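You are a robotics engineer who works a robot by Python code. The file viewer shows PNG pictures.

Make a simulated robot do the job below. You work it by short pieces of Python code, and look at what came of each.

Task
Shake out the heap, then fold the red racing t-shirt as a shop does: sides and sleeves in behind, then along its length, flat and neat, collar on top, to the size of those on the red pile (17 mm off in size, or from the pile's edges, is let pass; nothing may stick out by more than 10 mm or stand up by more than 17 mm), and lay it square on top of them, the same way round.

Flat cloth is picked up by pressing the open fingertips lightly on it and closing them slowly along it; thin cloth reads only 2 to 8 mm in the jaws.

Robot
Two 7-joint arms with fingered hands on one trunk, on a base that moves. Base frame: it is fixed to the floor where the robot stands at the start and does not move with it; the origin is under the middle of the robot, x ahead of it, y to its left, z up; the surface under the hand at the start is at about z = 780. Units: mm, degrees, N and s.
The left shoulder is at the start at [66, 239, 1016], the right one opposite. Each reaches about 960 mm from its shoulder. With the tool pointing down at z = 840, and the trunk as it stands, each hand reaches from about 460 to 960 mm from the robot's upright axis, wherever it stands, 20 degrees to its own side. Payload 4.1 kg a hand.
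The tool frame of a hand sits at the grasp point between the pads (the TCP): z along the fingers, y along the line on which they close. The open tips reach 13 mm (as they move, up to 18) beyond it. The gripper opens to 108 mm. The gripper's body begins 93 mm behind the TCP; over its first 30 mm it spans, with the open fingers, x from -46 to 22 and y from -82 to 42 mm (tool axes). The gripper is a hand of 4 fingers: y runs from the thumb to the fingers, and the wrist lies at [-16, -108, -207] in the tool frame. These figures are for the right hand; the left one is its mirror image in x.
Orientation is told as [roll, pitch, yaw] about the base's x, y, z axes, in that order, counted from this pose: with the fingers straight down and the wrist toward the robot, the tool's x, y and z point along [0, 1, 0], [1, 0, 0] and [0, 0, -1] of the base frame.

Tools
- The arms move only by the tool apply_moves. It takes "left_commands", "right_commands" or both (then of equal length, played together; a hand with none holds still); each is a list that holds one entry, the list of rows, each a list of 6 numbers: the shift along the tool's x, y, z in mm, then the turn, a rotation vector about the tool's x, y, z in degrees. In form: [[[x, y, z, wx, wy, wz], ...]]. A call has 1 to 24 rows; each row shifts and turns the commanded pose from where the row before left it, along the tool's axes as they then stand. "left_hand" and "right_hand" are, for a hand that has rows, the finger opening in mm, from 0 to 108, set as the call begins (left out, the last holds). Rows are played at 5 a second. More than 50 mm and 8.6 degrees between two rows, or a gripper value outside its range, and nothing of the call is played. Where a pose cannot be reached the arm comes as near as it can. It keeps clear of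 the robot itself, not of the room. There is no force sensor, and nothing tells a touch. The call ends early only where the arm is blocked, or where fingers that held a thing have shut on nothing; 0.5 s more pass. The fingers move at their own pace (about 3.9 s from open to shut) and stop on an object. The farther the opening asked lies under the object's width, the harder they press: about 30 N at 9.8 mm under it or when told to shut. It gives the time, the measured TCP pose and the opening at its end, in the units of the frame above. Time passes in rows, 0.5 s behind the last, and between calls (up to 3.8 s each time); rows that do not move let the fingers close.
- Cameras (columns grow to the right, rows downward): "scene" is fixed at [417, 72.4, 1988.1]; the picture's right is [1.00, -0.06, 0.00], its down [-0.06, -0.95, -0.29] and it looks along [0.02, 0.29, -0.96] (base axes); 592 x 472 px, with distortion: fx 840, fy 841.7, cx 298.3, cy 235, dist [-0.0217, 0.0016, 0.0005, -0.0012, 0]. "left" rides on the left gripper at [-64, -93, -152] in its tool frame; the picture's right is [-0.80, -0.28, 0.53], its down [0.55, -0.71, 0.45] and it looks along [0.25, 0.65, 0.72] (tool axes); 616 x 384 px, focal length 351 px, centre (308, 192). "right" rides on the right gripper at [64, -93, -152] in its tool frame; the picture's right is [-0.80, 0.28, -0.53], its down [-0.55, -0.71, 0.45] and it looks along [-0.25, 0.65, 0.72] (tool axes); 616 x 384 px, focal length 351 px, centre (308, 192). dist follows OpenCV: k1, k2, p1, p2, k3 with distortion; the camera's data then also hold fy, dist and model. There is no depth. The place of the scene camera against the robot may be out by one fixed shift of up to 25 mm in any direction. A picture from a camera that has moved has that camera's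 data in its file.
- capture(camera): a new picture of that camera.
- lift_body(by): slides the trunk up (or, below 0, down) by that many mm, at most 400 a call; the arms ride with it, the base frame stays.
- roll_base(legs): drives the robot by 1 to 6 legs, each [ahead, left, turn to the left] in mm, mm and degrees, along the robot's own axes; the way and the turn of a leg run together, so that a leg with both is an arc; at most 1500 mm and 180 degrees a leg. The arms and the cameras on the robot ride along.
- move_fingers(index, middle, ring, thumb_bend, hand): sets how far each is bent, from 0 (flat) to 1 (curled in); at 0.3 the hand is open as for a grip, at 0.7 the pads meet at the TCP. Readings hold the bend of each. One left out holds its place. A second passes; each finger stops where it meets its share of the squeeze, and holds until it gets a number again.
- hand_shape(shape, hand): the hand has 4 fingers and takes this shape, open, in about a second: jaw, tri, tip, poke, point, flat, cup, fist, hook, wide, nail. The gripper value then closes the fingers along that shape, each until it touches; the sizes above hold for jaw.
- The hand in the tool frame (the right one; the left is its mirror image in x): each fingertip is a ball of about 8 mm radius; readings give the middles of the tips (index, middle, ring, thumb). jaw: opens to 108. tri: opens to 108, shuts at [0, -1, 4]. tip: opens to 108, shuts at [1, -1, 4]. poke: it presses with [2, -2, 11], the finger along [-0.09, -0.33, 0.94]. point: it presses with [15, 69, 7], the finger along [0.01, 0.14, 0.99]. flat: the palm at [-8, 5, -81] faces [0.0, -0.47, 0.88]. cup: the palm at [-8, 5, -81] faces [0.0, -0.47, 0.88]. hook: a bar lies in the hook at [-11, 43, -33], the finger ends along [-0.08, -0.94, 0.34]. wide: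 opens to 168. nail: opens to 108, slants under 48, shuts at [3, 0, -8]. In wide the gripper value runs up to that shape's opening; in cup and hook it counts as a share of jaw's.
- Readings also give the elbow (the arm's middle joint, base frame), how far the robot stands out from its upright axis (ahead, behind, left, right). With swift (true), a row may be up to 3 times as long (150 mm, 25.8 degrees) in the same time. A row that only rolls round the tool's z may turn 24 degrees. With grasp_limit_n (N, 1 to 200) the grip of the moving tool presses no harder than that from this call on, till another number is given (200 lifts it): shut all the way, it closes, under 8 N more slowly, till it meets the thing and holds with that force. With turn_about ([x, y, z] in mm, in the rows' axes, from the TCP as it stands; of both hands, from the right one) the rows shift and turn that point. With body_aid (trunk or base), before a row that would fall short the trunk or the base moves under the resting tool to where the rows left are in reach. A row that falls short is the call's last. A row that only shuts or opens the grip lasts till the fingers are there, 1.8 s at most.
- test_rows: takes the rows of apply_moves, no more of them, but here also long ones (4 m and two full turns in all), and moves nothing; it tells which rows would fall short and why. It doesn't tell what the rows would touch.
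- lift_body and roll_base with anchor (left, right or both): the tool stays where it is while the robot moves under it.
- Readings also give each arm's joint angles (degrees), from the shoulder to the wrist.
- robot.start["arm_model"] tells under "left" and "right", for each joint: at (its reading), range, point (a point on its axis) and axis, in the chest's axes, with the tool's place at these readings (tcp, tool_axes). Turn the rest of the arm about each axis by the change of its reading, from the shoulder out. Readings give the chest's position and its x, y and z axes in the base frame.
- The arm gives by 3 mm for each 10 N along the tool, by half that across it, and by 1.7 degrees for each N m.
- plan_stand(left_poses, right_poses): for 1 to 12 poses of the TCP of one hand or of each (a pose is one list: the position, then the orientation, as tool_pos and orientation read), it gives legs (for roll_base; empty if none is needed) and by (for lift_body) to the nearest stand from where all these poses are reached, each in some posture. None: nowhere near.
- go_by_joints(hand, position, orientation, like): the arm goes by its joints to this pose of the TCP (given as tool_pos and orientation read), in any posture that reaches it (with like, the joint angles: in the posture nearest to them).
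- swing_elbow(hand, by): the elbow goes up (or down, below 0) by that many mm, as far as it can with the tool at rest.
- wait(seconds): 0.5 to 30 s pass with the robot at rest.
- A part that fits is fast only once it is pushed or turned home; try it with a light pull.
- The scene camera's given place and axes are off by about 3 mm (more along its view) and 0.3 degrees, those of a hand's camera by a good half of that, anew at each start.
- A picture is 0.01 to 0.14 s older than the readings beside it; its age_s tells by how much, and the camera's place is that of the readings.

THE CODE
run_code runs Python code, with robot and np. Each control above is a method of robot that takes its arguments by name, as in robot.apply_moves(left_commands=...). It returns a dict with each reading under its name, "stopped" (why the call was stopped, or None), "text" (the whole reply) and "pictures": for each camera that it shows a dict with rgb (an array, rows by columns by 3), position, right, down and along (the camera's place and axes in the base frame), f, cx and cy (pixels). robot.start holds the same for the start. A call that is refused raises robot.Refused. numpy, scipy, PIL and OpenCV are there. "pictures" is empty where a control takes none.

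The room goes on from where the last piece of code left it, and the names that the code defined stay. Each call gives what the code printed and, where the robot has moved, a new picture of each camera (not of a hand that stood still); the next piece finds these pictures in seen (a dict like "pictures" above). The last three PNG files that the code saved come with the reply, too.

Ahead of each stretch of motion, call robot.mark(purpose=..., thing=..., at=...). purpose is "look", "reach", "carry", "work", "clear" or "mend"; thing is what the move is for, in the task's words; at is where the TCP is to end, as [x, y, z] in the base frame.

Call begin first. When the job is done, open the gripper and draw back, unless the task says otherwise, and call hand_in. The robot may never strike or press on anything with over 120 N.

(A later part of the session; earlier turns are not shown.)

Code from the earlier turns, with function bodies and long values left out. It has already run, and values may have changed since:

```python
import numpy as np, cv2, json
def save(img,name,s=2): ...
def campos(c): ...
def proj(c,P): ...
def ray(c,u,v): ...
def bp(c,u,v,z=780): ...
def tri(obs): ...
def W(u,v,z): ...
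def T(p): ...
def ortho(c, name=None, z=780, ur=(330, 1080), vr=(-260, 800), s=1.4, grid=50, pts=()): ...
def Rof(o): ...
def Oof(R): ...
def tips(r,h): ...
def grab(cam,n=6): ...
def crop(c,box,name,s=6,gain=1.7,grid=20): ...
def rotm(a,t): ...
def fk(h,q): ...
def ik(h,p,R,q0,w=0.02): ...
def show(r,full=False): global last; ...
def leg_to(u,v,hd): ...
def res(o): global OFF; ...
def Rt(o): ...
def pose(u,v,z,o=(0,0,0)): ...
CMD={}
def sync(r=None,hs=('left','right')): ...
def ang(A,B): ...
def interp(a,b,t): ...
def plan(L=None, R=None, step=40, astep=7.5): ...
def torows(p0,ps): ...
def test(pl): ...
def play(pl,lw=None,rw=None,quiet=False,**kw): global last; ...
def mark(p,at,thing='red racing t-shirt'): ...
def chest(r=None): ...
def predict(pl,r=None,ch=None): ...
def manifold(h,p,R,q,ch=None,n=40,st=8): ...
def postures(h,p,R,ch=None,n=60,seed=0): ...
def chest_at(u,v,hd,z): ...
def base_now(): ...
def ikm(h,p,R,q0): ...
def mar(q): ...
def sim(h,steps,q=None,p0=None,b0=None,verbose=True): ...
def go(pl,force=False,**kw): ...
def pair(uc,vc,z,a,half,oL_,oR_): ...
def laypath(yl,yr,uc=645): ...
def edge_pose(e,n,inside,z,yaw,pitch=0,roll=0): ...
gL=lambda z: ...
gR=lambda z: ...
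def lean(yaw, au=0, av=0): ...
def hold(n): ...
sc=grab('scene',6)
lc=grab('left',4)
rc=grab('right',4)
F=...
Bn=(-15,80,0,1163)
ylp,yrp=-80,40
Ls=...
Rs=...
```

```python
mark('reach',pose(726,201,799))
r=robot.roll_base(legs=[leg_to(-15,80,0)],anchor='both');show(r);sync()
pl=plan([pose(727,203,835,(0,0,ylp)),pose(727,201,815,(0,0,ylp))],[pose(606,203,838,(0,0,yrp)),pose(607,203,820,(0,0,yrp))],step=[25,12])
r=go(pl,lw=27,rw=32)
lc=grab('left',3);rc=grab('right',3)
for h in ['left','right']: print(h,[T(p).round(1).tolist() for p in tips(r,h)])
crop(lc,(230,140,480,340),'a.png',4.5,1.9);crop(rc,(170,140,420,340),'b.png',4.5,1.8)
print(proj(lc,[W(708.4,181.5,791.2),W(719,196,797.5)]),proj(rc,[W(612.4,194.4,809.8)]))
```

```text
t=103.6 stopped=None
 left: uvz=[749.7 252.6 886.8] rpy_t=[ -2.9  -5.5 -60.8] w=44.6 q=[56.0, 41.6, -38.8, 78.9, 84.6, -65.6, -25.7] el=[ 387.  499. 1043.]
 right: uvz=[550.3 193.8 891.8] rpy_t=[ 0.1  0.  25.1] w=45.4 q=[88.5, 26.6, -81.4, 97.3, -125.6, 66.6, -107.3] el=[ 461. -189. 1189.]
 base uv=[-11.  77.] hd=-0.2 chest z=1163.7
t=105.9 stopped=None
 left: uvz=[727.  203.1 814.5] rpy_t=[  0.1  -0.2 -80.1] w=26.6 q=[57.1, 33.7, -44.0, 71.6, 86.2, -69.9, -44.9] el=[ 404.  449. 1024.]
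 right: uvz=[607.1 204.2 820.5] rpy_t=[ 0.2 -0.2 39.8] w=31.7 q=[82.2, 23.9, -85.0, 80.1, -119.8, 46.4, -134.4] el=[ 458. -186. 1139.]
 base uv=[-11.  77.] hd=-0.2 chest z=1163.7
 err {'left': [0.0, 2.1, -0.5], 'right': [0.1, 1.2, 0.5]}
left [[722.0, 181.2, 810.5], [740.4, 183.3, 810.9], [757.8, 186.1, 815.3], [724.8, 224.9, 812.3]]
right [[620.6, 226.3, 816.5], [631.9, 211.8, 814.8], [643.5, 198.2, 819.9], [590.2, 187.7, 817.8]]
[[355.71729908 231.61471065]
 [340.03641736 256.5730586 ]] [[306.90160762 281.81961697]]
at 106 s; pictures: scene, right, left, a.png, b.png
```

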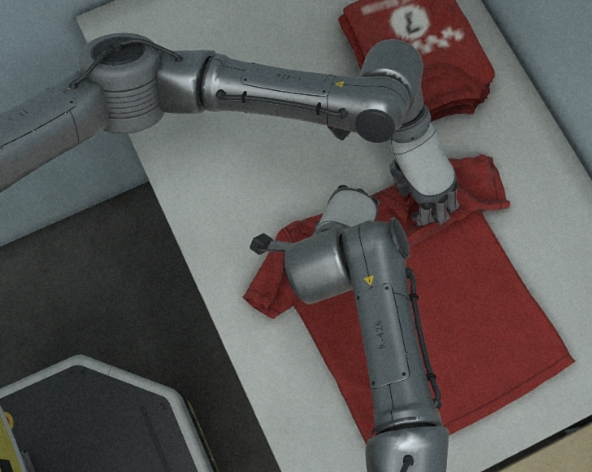

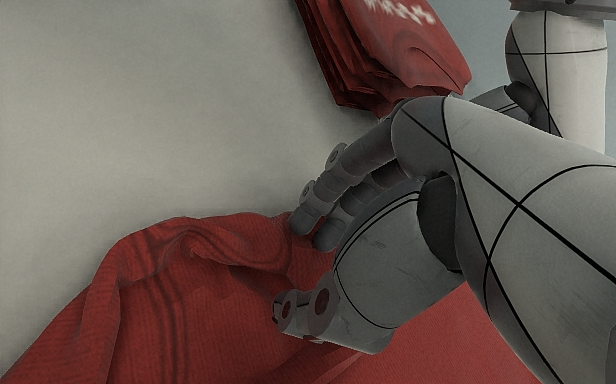

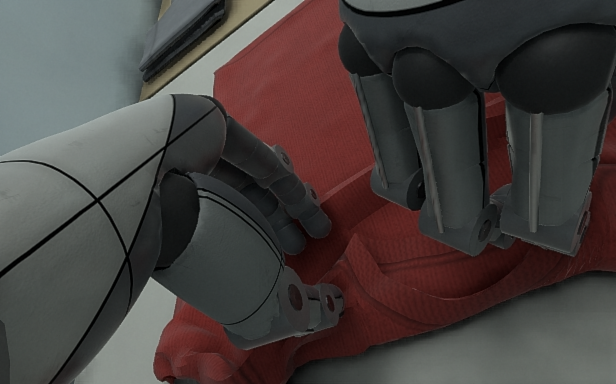

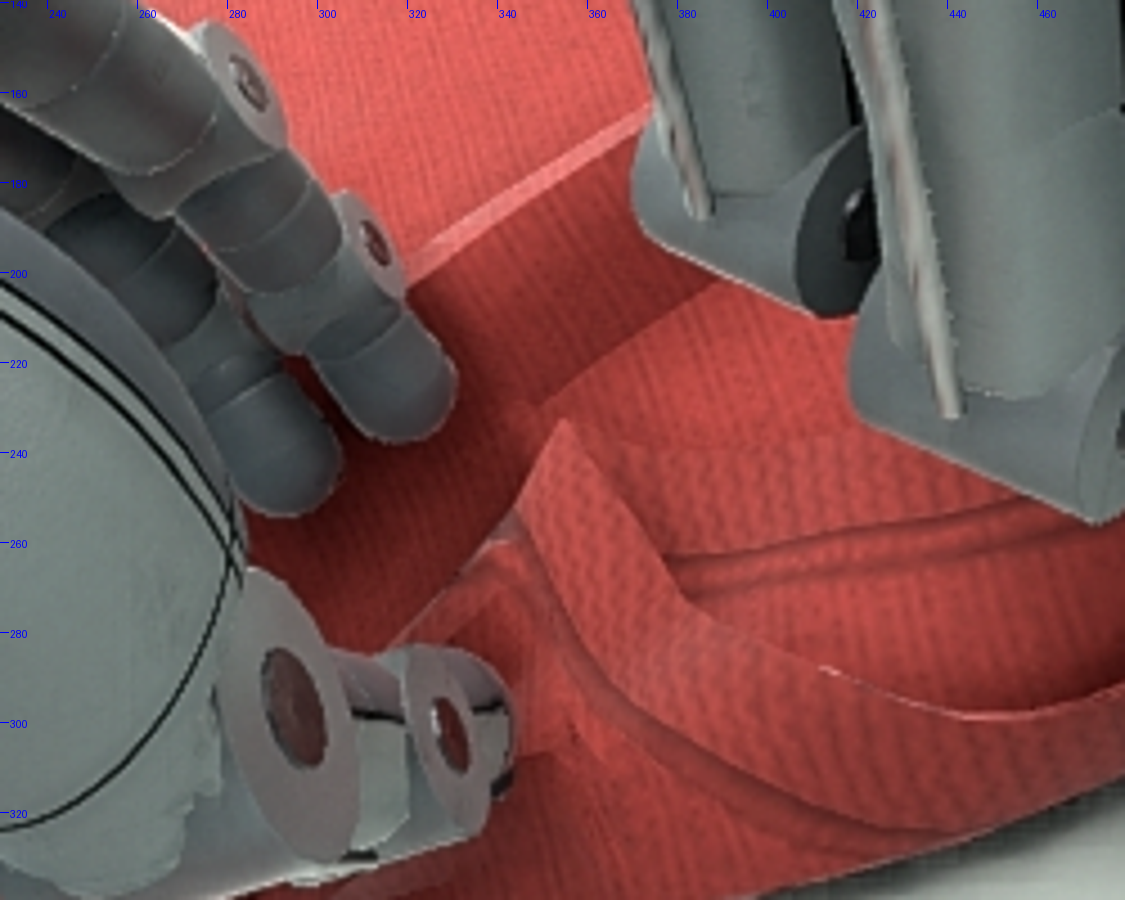

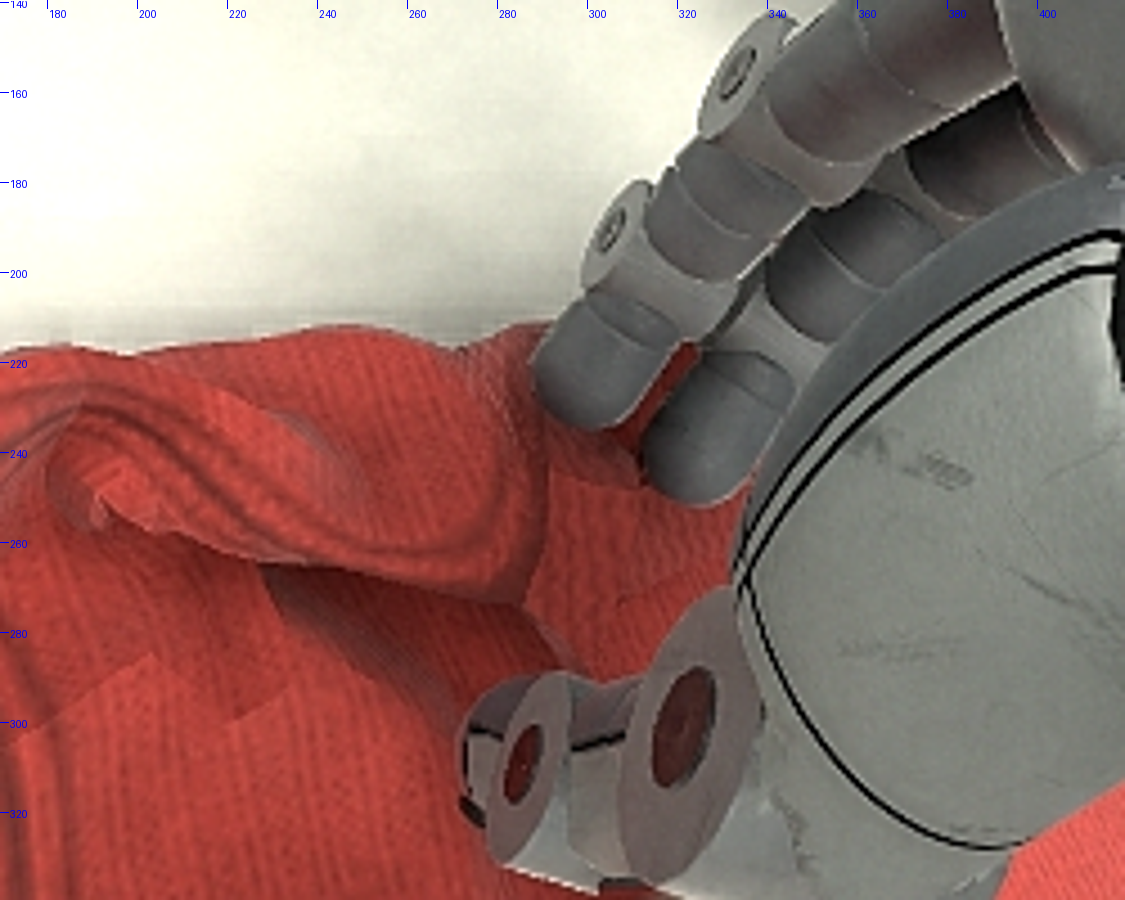

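```python
r=go(plan([pose(726,199,799.5,(0,0,ylp))],[pose(605,200,799.5,(0,0,yrp))],step=8),quiet=True)
r=play(hold(6),lw=0,rw=0)
mark('work',pose(725,222,832))
r=go(plan([pose(724,222,832,lean(ylp,0,4))],[pose(605,224,834,lean(yrp,0,2))],step=14))
lc=grab('left',3);rc=grab('right',3)
crop(lc,(230,140,616,384),'a.png',3,1.9);crop(rc,(60,140,420,384),'b.png',3,1.8)
```

```text
t=110.5 stopped=None
 left: uvz=[726.  201.6 799.6] rpy_t=[  0.1  -0.1 -80.1] w=0.0 q=[56.4, 32.8, -44.3, 70.5, 85.6, -69.0, -45.9] el=[ 401.  446. 1017.]
 right: uvz=[604.8 201.2 799.9] rpy_t=[ 0.2 -0.2 39.8] w=0.0 q=[80.6, 23.4, -85.9, 79.6, -121.7, 45.3, -133.6] el=[ 457. -186. 1127.]
 base uv=[-11.  77.] hd=-0.2 chest z=1163.7
 err {'left': [-0.0, 2.6, 0.1], 'right': [-0.2, 1.2, 0.4]}
t=112.7 stopped=None
 left: uvz=[723.9 224.4 831.5] rpy_t=[ -0.8  -3.9 -80.1] w=0.0 q=[55.7, 36.4, -40.3, 72.8, 90.2, -71.2, -47.3] el=[ 395.  469. 1025.]
 right: uvz=[604.5 225.3 834.2] rpy_t=[-1.4  1.4 39.8] w=0.0 q=[84.8, 20.7, -84.9, 77.6, -117.7, 49.6, -135.0] el=[ 461. -160. 1150.]
 base uv=[-11.  77.] hd=-0.2 chest z=1163.7
 err {'left': [-0.1, 2.4, -0.5], 'right': [-0.5, 1.3, 0.2]}
at 113 s; pictures: scene, right, left, a.png, b.png
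```

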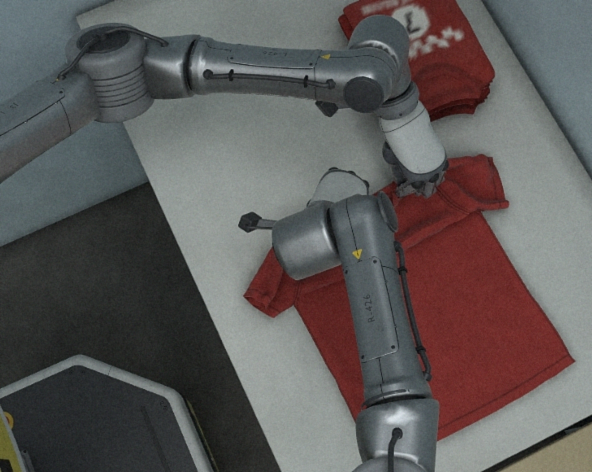

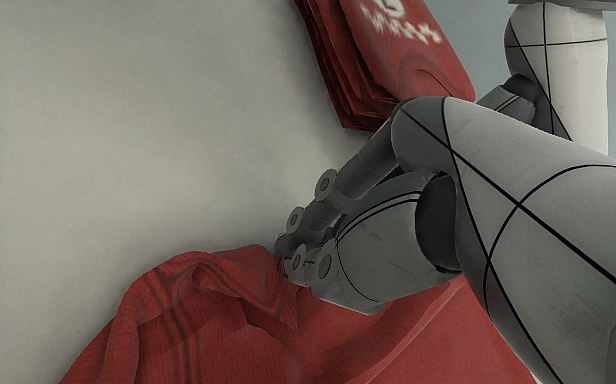

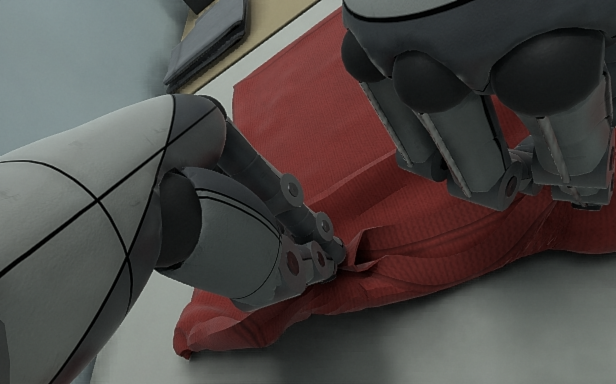

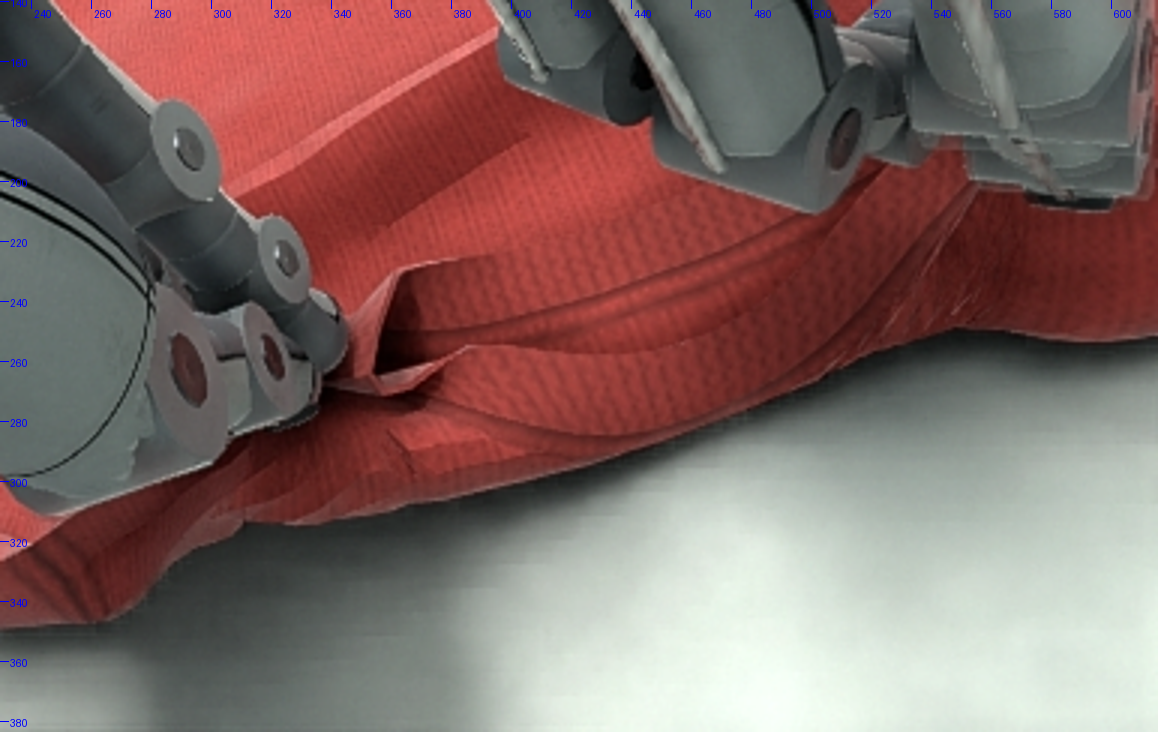

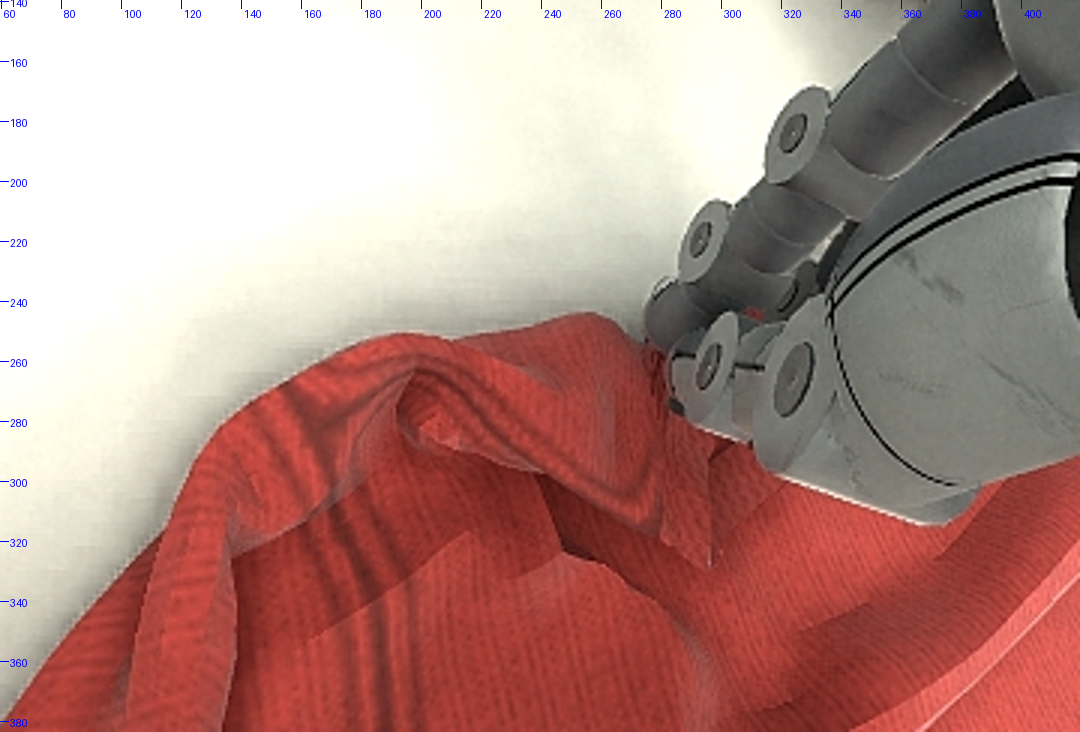

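```python
L=[pose(724,255,838,lean(ylp,0,10)),pose(724,280,822,lean(ylp,0,16)),pose(724,292,804,lean(ylp,0,20))]
R=[pose(605,252,838,lean(yrp,0,6)),pose(605,272,822,lean(yrp,0,10)),pose(605,282,804,lean(yrp,0,14))]
mark('work',L[-1])
r=go(plan(L,R,step=15))
sc=grab('scene',4);ortho(sc,'a.png',z=785,ur=(360,1020),vr=(-220,480),s=1.8)
```

```text
t=115.4 stopped=None
 left: uvz=[724.4 294.8 803.2] rpy_t=[ -3.6 -19.6 -79.6] w=0.0 q=[50.6, 36.8, -28.2, 57.1, 104.6, -76.0, -69.7] el=[ 377.  484. 1004.]
 right: uvz=[604.9 283.1 804.9] rpy_t=[-10.7   9.   39.1] w=0.0 q=[88.0, 4.4, -87.4, 58.0, -113.7, 57.2, -142.9] el=[ 445.  -50. 1139.]
 base uv=[-11.  77.] hd=-0.2 chest z=1163.8
 err {'left': [0.4, 2.8, -0.8], 'right': [-0.1, 1.1, 0.9]}
at 118 s; pictures: scene, right, left, a.png
```

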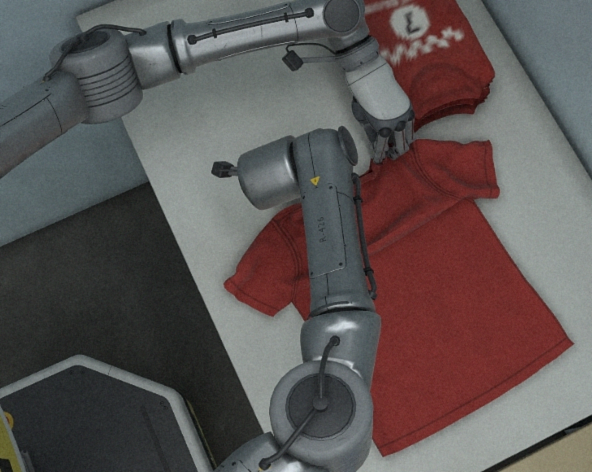

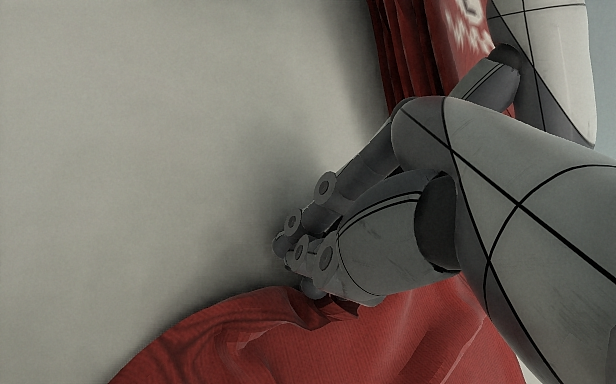

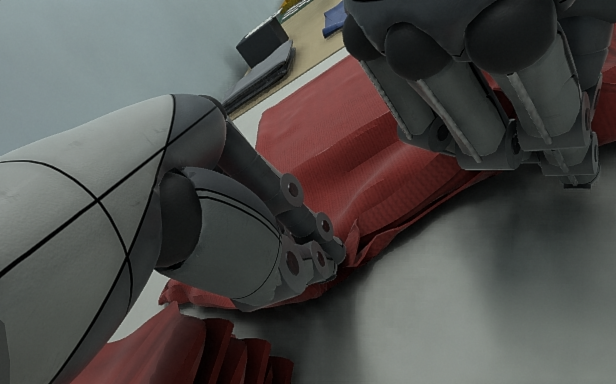

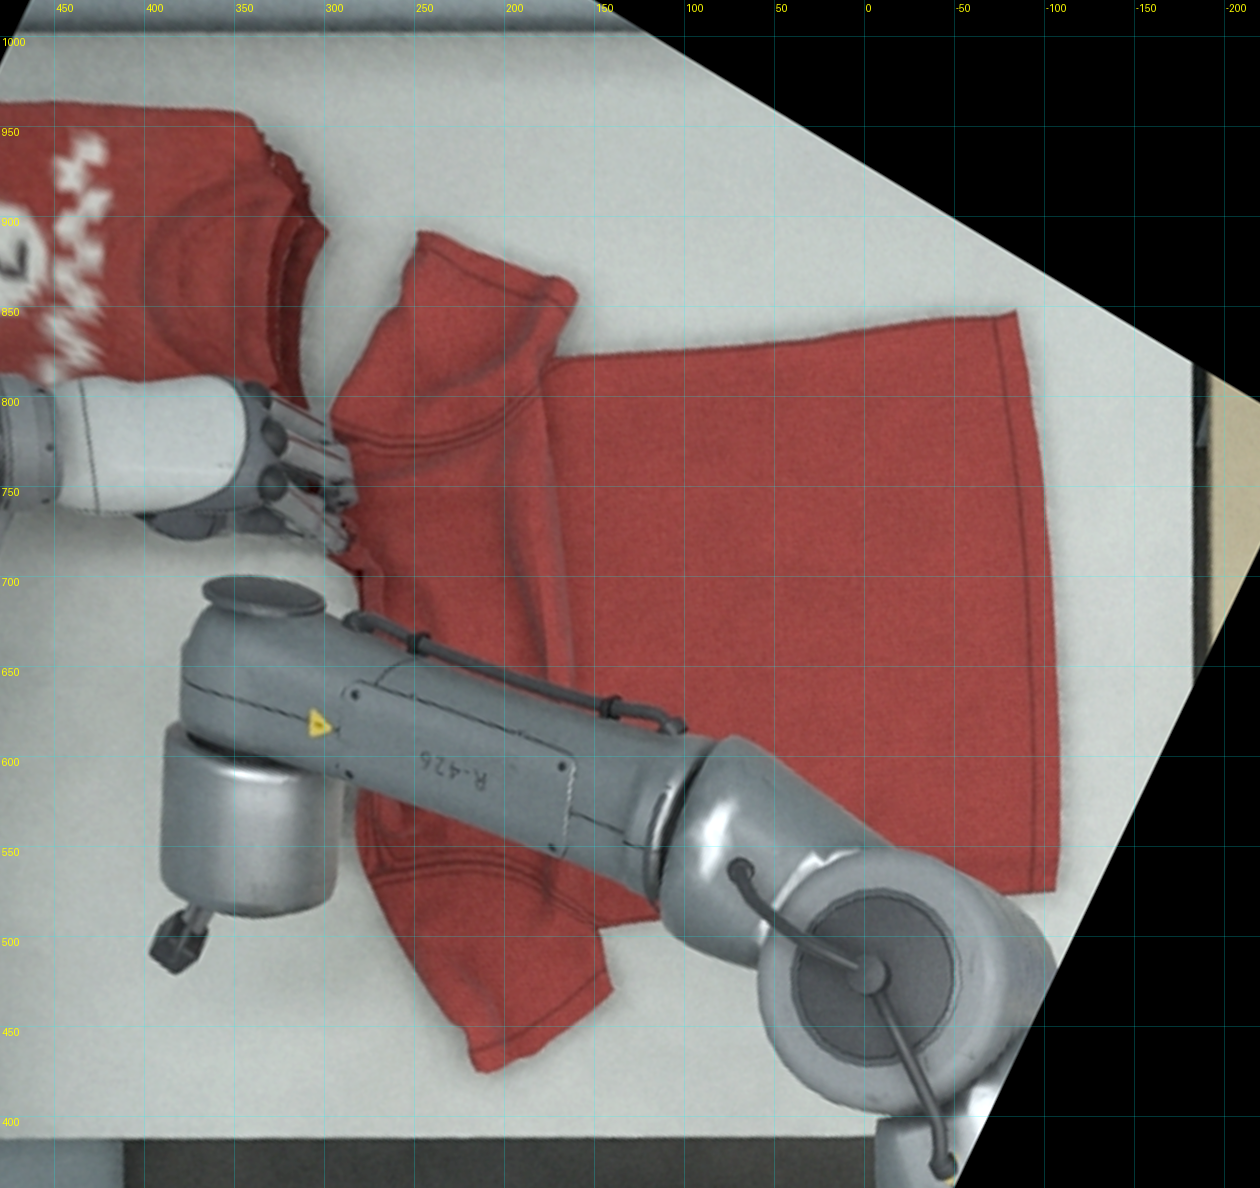

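```python
mark('mend',pose(615,262,850))
pl=plan(None,[pose(603,286,825,lean(yrp,0,10)),pose(610,270,852,lean(yrp,0,0))],step=8)
r=go(pl,rw=44)
lc=grab('left',4);rc=grab('right',4)
crop(lc,(300,60,616,300),'a.png',4,1.9);crop(rc,(130,170,450,384),'b.png',4,1.8)
```

```text
t=121.5 stopped=None
 left: uvz=[724.4 294.5 803.6] rpy_t=[ -3.6 -19.6 -79.6] w=0.0 q=[50.6, 36.9, -28.2, 57.2, 104.6, -76.0, -69.6] el=[ 376.  484. 1004.]
 right: uvz=[609.9 271.  852.6] rpy_t=[-0.1 -0.2 40. ] w=43.6 q=[86.7, 15.7, -83.5, 71.7, -115.6, 48.8, -136.1] el=[ 459. -124. 1154.]
 base uv=[-11.  77.] hd=-0.2 chest z=1163.7
 err {'right': [-0.1, 1.0, 0.6]}
at 121 s; pictures: scene, right, a.png, b.png
```

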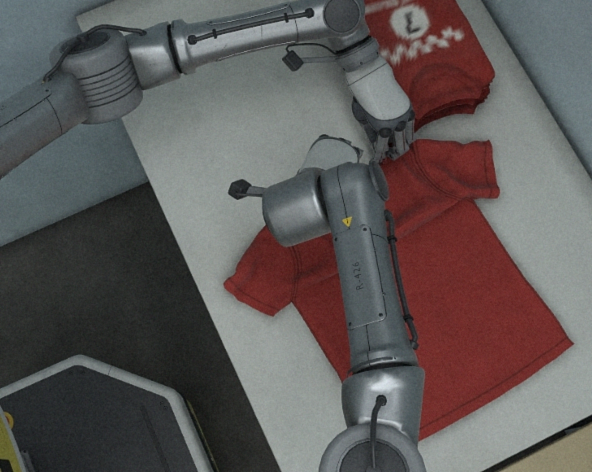

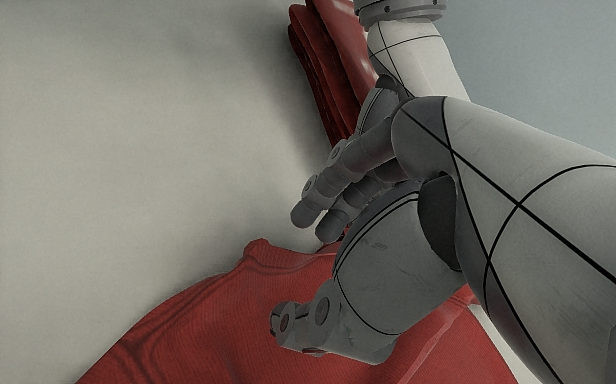

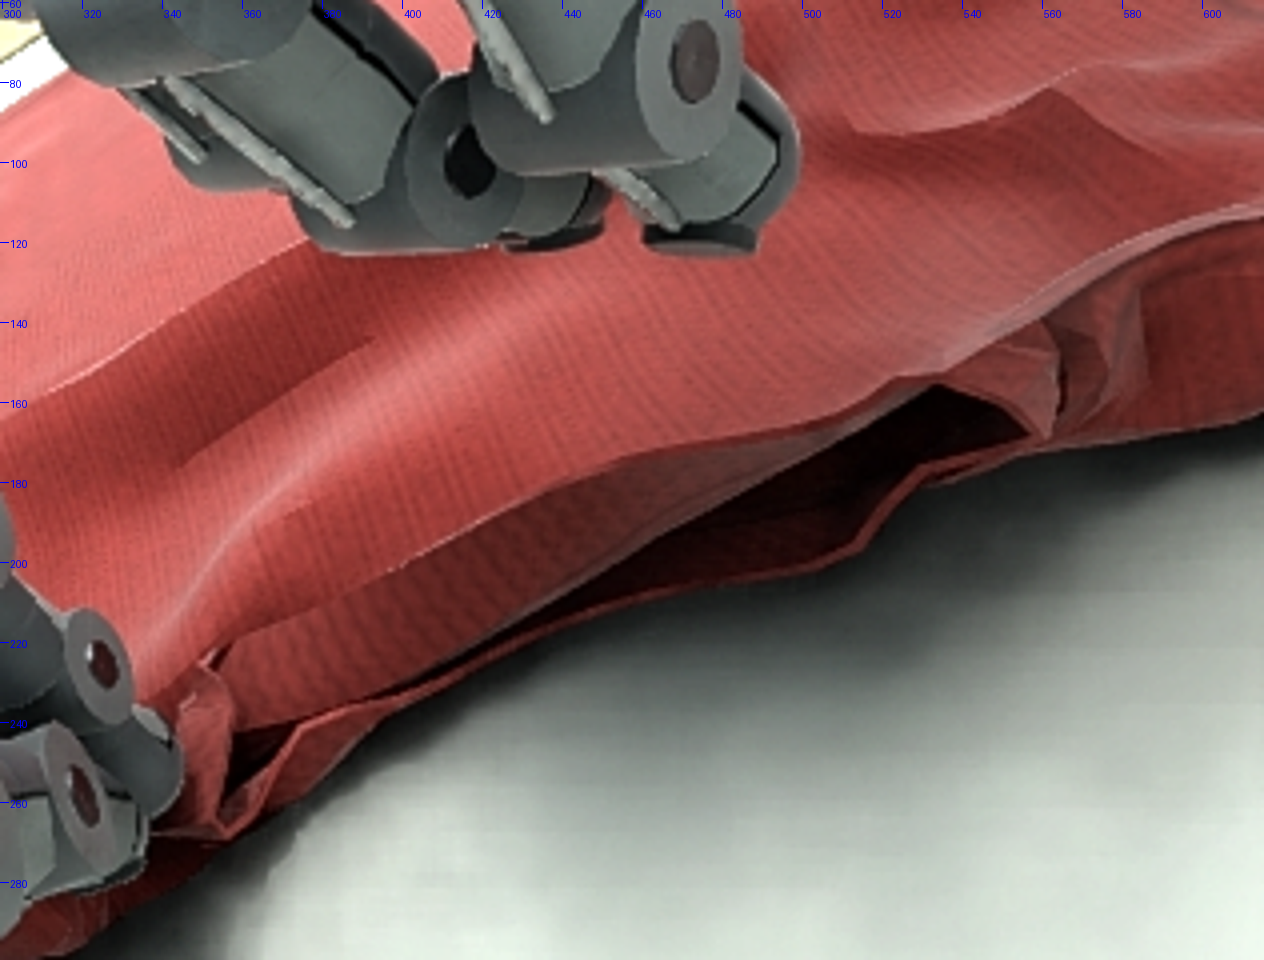

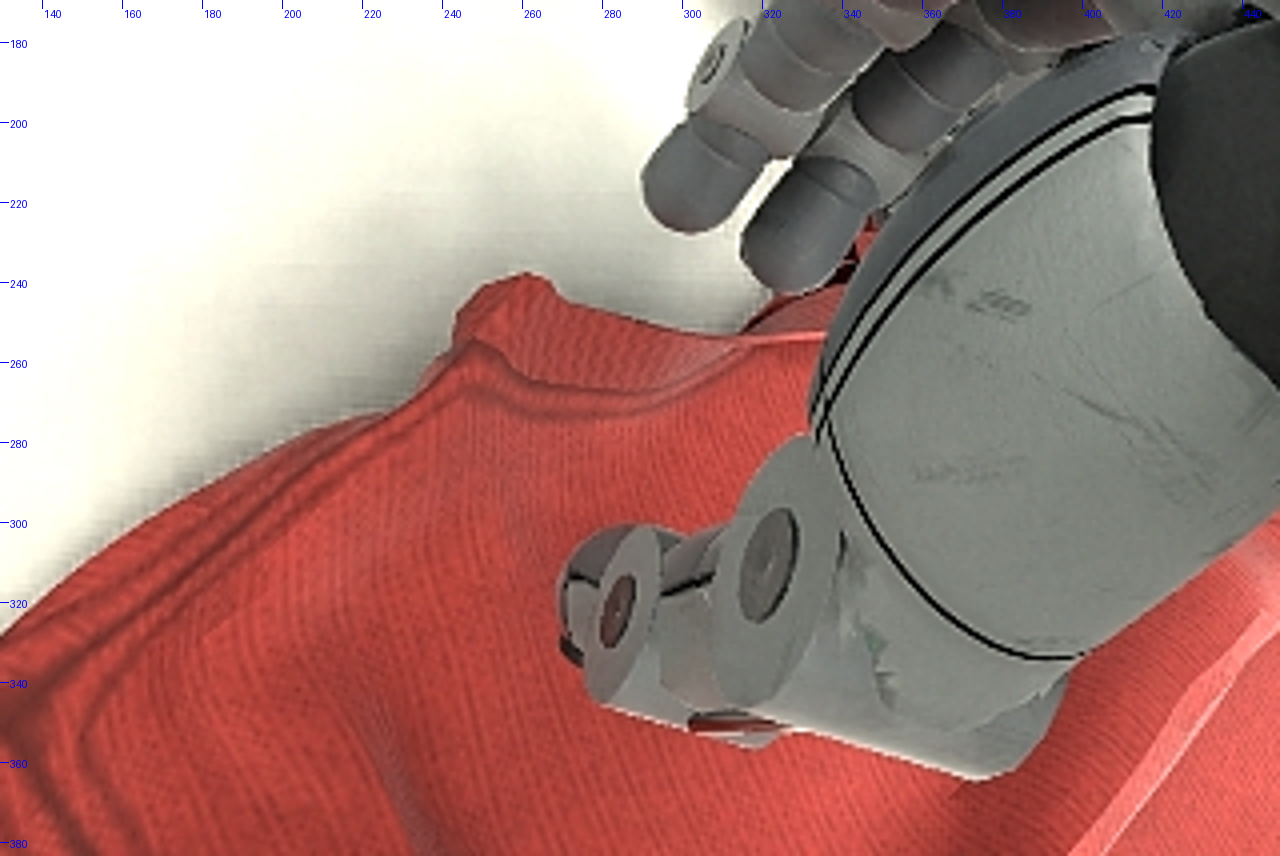

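```python
mark('reach',pose(690,-60,815))
Lw=[CMD['left']]*4+[pose(722,296,815,lean(ylp,0,19)),pose(718,298,830,lean(ylp,0,17)),pose(710,300,845,lean(ylp,0,14)),pose(700,298,856,lean(ylp,0,10)),pose(690,295,860,lean(ylp,0,7)),pose(682,292,860,lean(ylp,0,4))]
pr=plan(None,[pose(685,-50,850,(0,0,5)),pose(690,-60,815,(0,0,0))],step=[38,18])['right']
Lw=Lw+[Lw[-1]]*(len(pr)-len(Lw))
r=go({'left':Lw,'right':pr},lw=36,rw=90)
sc=grab('scene',6);lc=grab('left',4);rc=grab('right',4)
ortho(sc,'a.png',z=790,ur=(400,920),vr=(60,380),s=2.6,grid=20);crop(lc,(256,100,616,384),'b.png',3.3,1.9);crop(rc,(0,0,360,284),'c.png',3.3,1.8)
```

```text
t=125.0 stopped=None
 left: uvz=[681.8 294.1 859.5] rpy_t=[ -0.5  -4.1 -80. ] w=35.6 q=[50.2, 47.6, -37.1, 85.3, 95.0, -72.8, -45.7] el=[ 353.  541. 1035.]
 right: uvz=[689.6 -58.8 814.9] rpy_t=[0. 0. 0.] w=91.1 q=[77.4, 46.9, -85.6, 86.4, -127.8, 55.5, -108.8] el=[ 417. -336. 1158.]
 base uv=[-11.  77.] hd=-0.2 chest z=1164.1
 err {'left': [-0.2, 2.1, -0.5], 'right': [-0.4, 1.2, -0.1]}
at 125 s; pictures: scene, right, left, a.png, b.png, c.png
```

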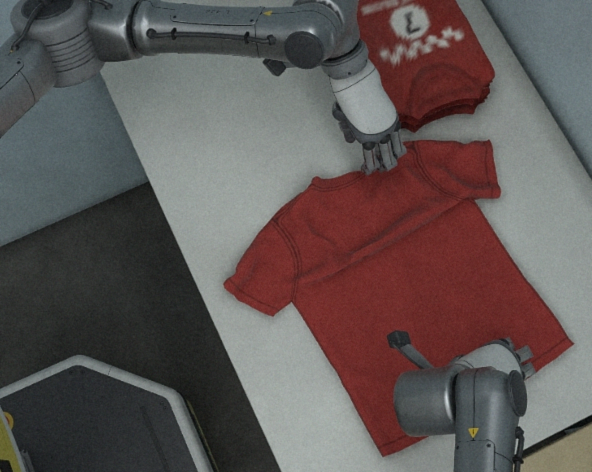

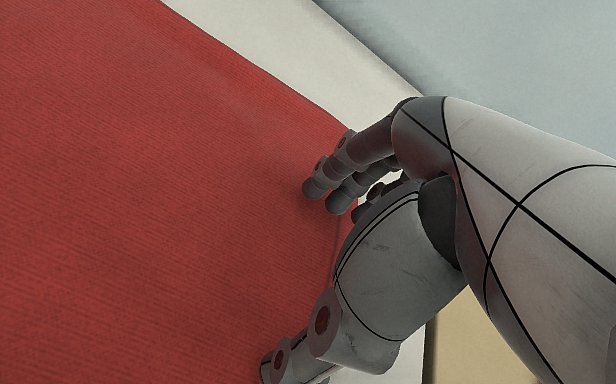

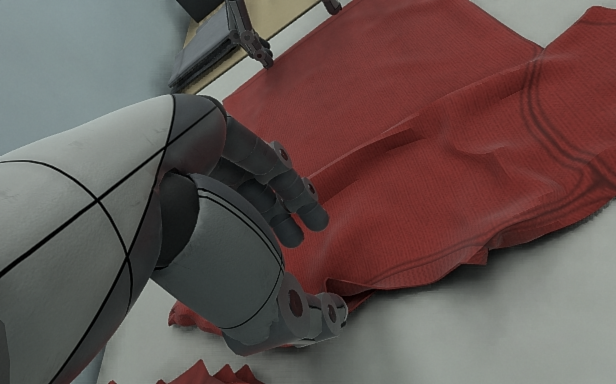

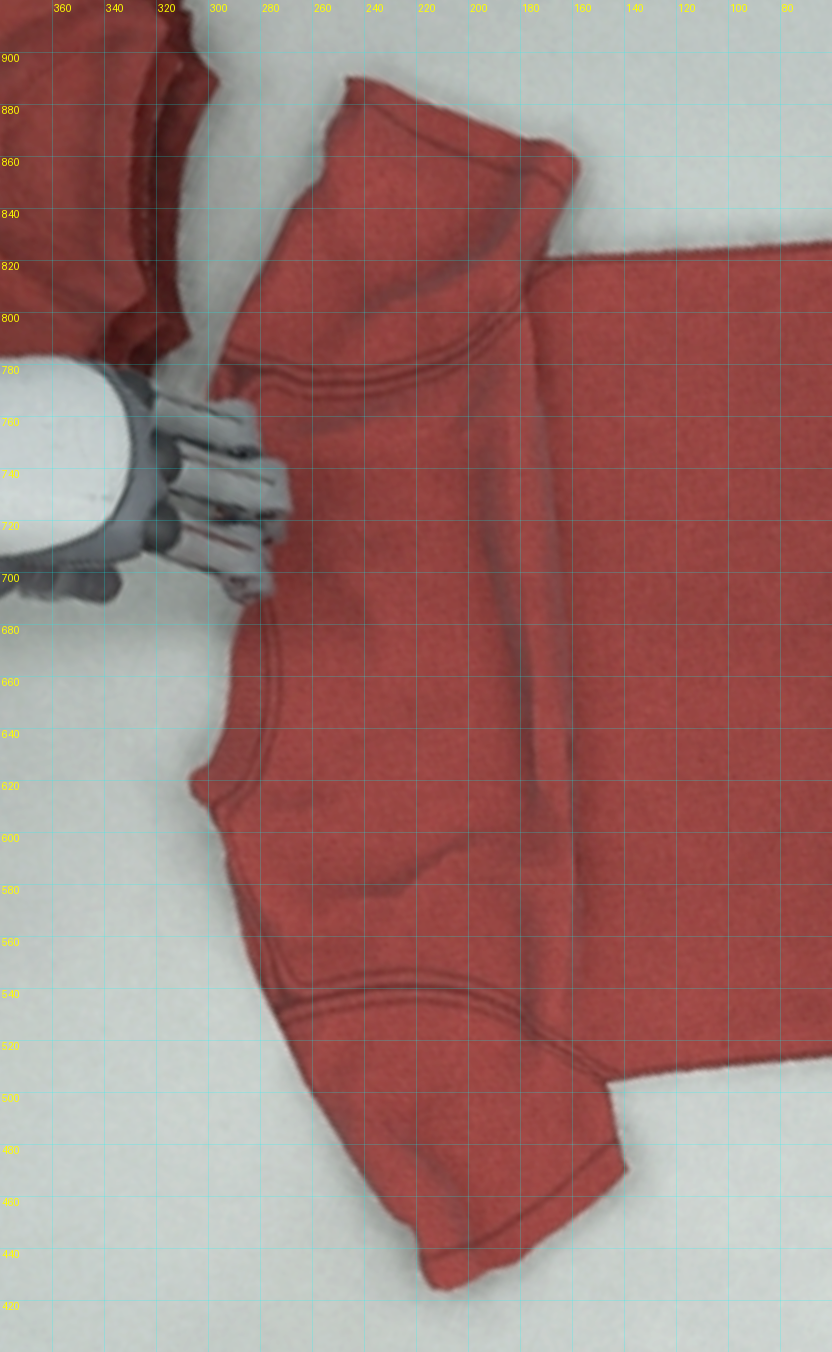

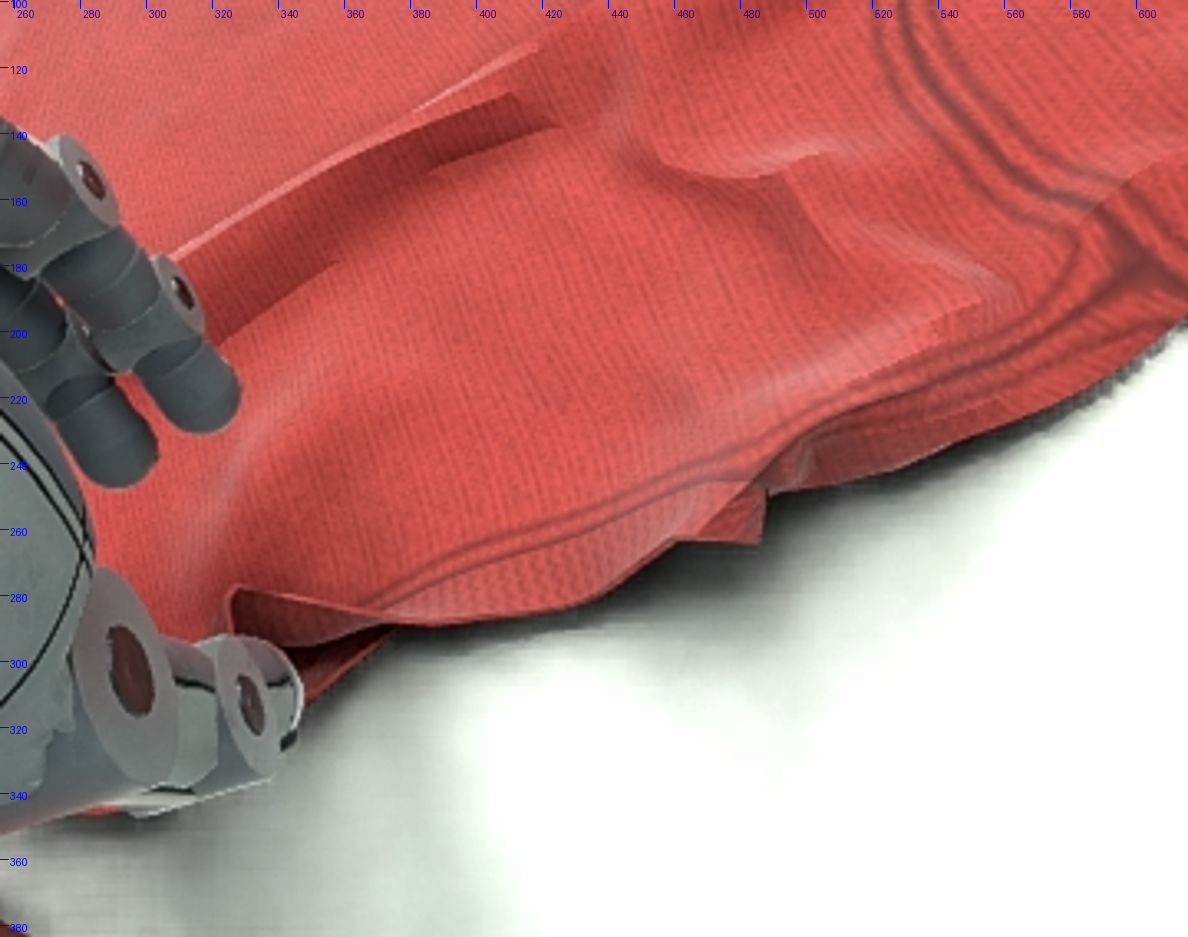

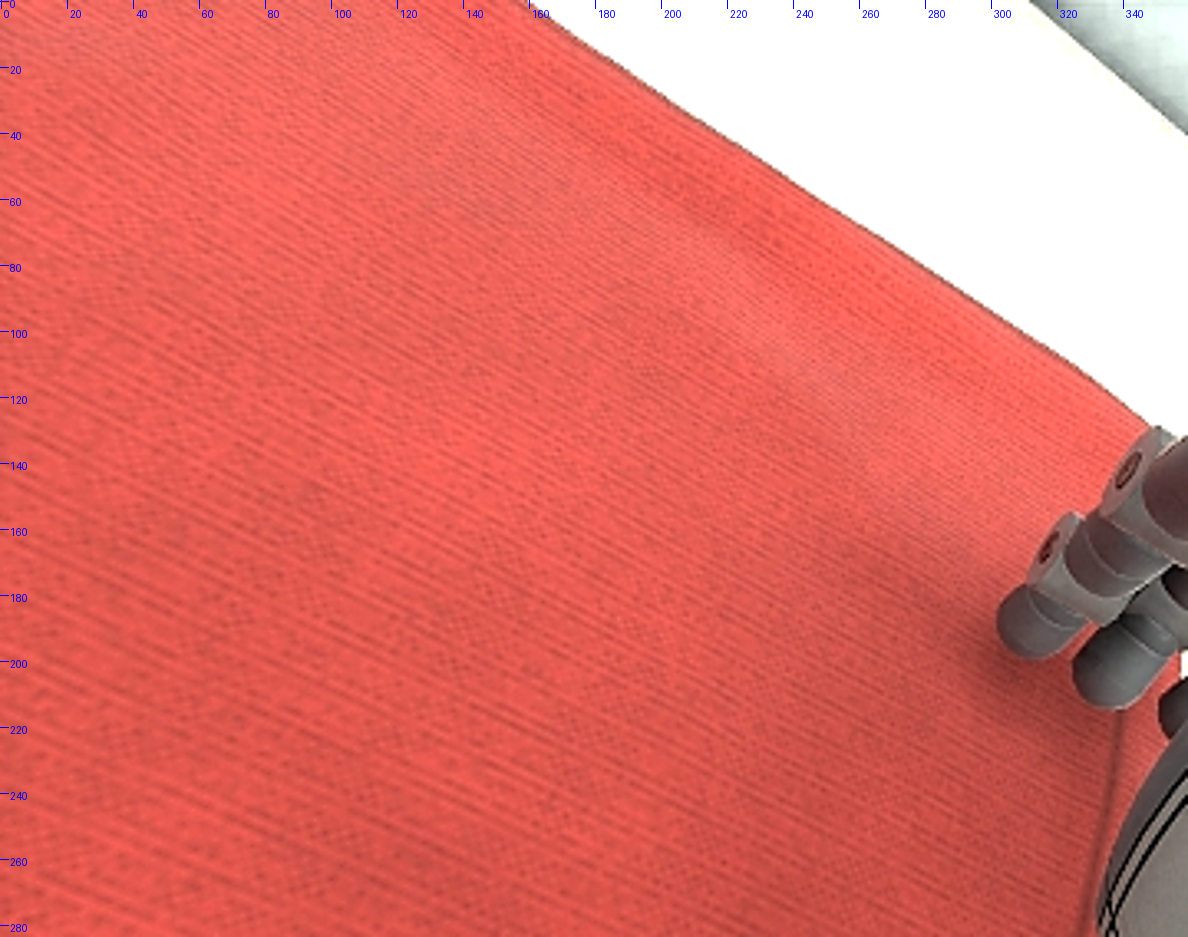

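```python
for z in (790,800,810): 
    p=bp(lc,395,289,z);q=bp(sc,*proj(sc,W(T(p)[0],292,790))[0],z);print(z,T(p).round(1),T(q).round(1))
oc=lean(-86,0,28)
pl=plan([pose(668,290,825,lean(-86,0,22)),pose(667,284,806,oc),pose(667,272,806,oc)],[pose(690,-60,805),pose(690,-60,799),pose(690,-60,794.5)],step=[16,10,8])
mark('reach',pose(667,272,806))
r=go(pl)
for h in ['left','right']: print(h,[T(p).round(1).tolist() for p in tips(r,h)])
lc=grab('left',3);crop(lc,(256,140,516,340),'a.png',4,1.9)
```

```text
790 [663.3 291.  790. ] [663.4 292.  790. ]
800 [660.5 295.4 800. ] [658.4 288.8 800. ]
810 [657.7 299.8 810. ] [653.4 285.5 810. ]
t=126.8 stopped=None
 left: uvz=[667.  274.6 805.2] rpy_t=[ -1.9 -28.1 -85.6] w=35.3 q=[41.4, 40.1, -25.3, 70.7, 112.3, -75.0, -72.2] el=[332. 517. 972.]
 right: uvz=[689.7 -58.4 795. ] rpy_t=[-0.  -0.1 -0. ] w=91.1 q=[75.9, 45.7, -86.0, 85.1, -129.6, 54.4, -108.0] el=[ 417. -331. 1146.]
 base uv=[-11.  77.] hd=-0.2 chest z=1164.1
 err {'left': [0.0, 2.6, -0.8], 'right': [-0.3, 1.6, 0.5]}
left [[659.7, 248.8, 813.2], [677.8, 250.2, 813.3], [696.9, 252.6, 816.1], [667.3, 297.4, 790.2]]
right [[742.0, -49.6, 789.6], [741.8, -67.1, 791.9], [742.9, -86.5, 794.5], [638.3, -63.9, 792.2]]
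at 127 s; pictures: scene, right, left, a.png
```

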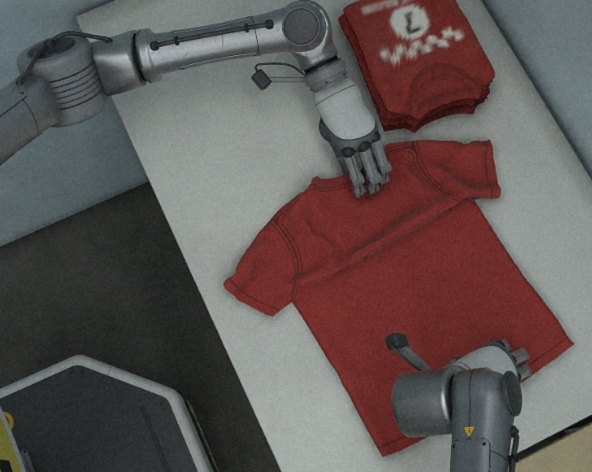

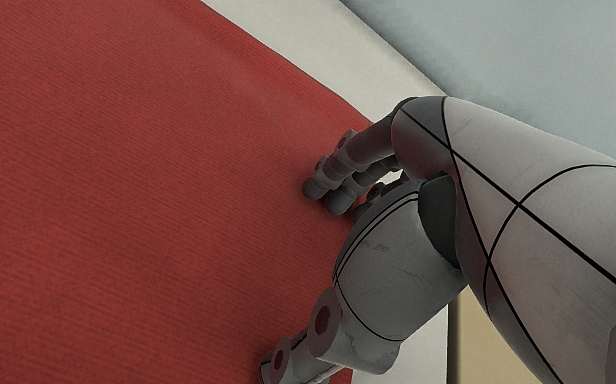

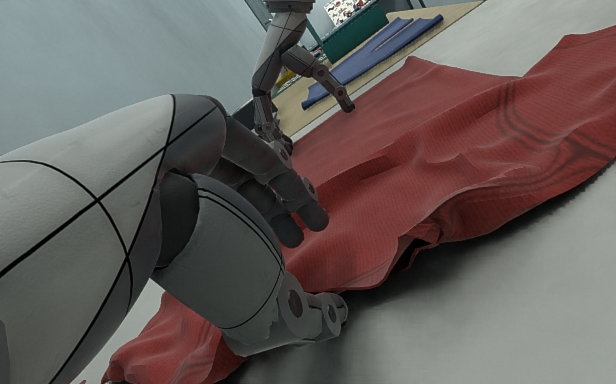

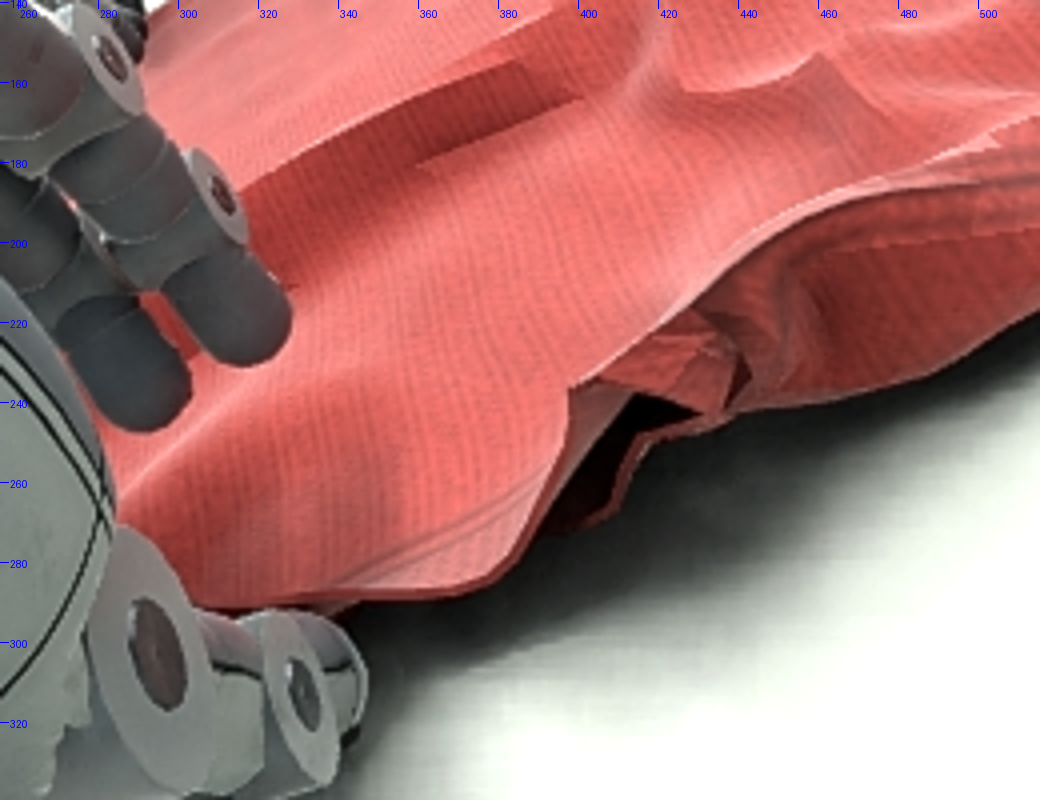

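```python
r=play({'left':[CMD['left']]*7,'right':[pose(690,-60,793)]*7},lw=0,quiet=True)
mark('work',pose(665,302,803))
r=go(plan([pose(666,290,806,oc),pose(665,301,803,oc)],step=6))
sc=grab('scene',4);lc=grab('left',3);ortho(sc,'a.png',z=785,ur=(360,1020),vr=(-220,480),s=1.8);crop(lc,(256,40,616,340),'b.png',3,1.9)
```

```text
t=130.3 stopped=None
 left: uvz=[664.1 303.4 802.6] rpy_t=[ -1.9 -28.1 -85.6] w=0.0 q=[40.9, 41.3, -23.8, 68.3, 113.4, -77.8, -74.7] el=[328. 525. 974.]
 right: uvz=[689.4 -58.5 795. ] rpy_t=[-0.  -0.3 -0.1] w=91.8 q=[75.8, 45.7, -86.1, 85.3, -130.0, 54.4, -107.7] el=[ 417. -331. 1146.]
 base uv=[-11.  77.] hd=-0.2 chest z=1164.1
 err {'left': [-0.9, 2.4, -0.4]}
at 130 s; pictures: scene, left, a.png, b.png
```

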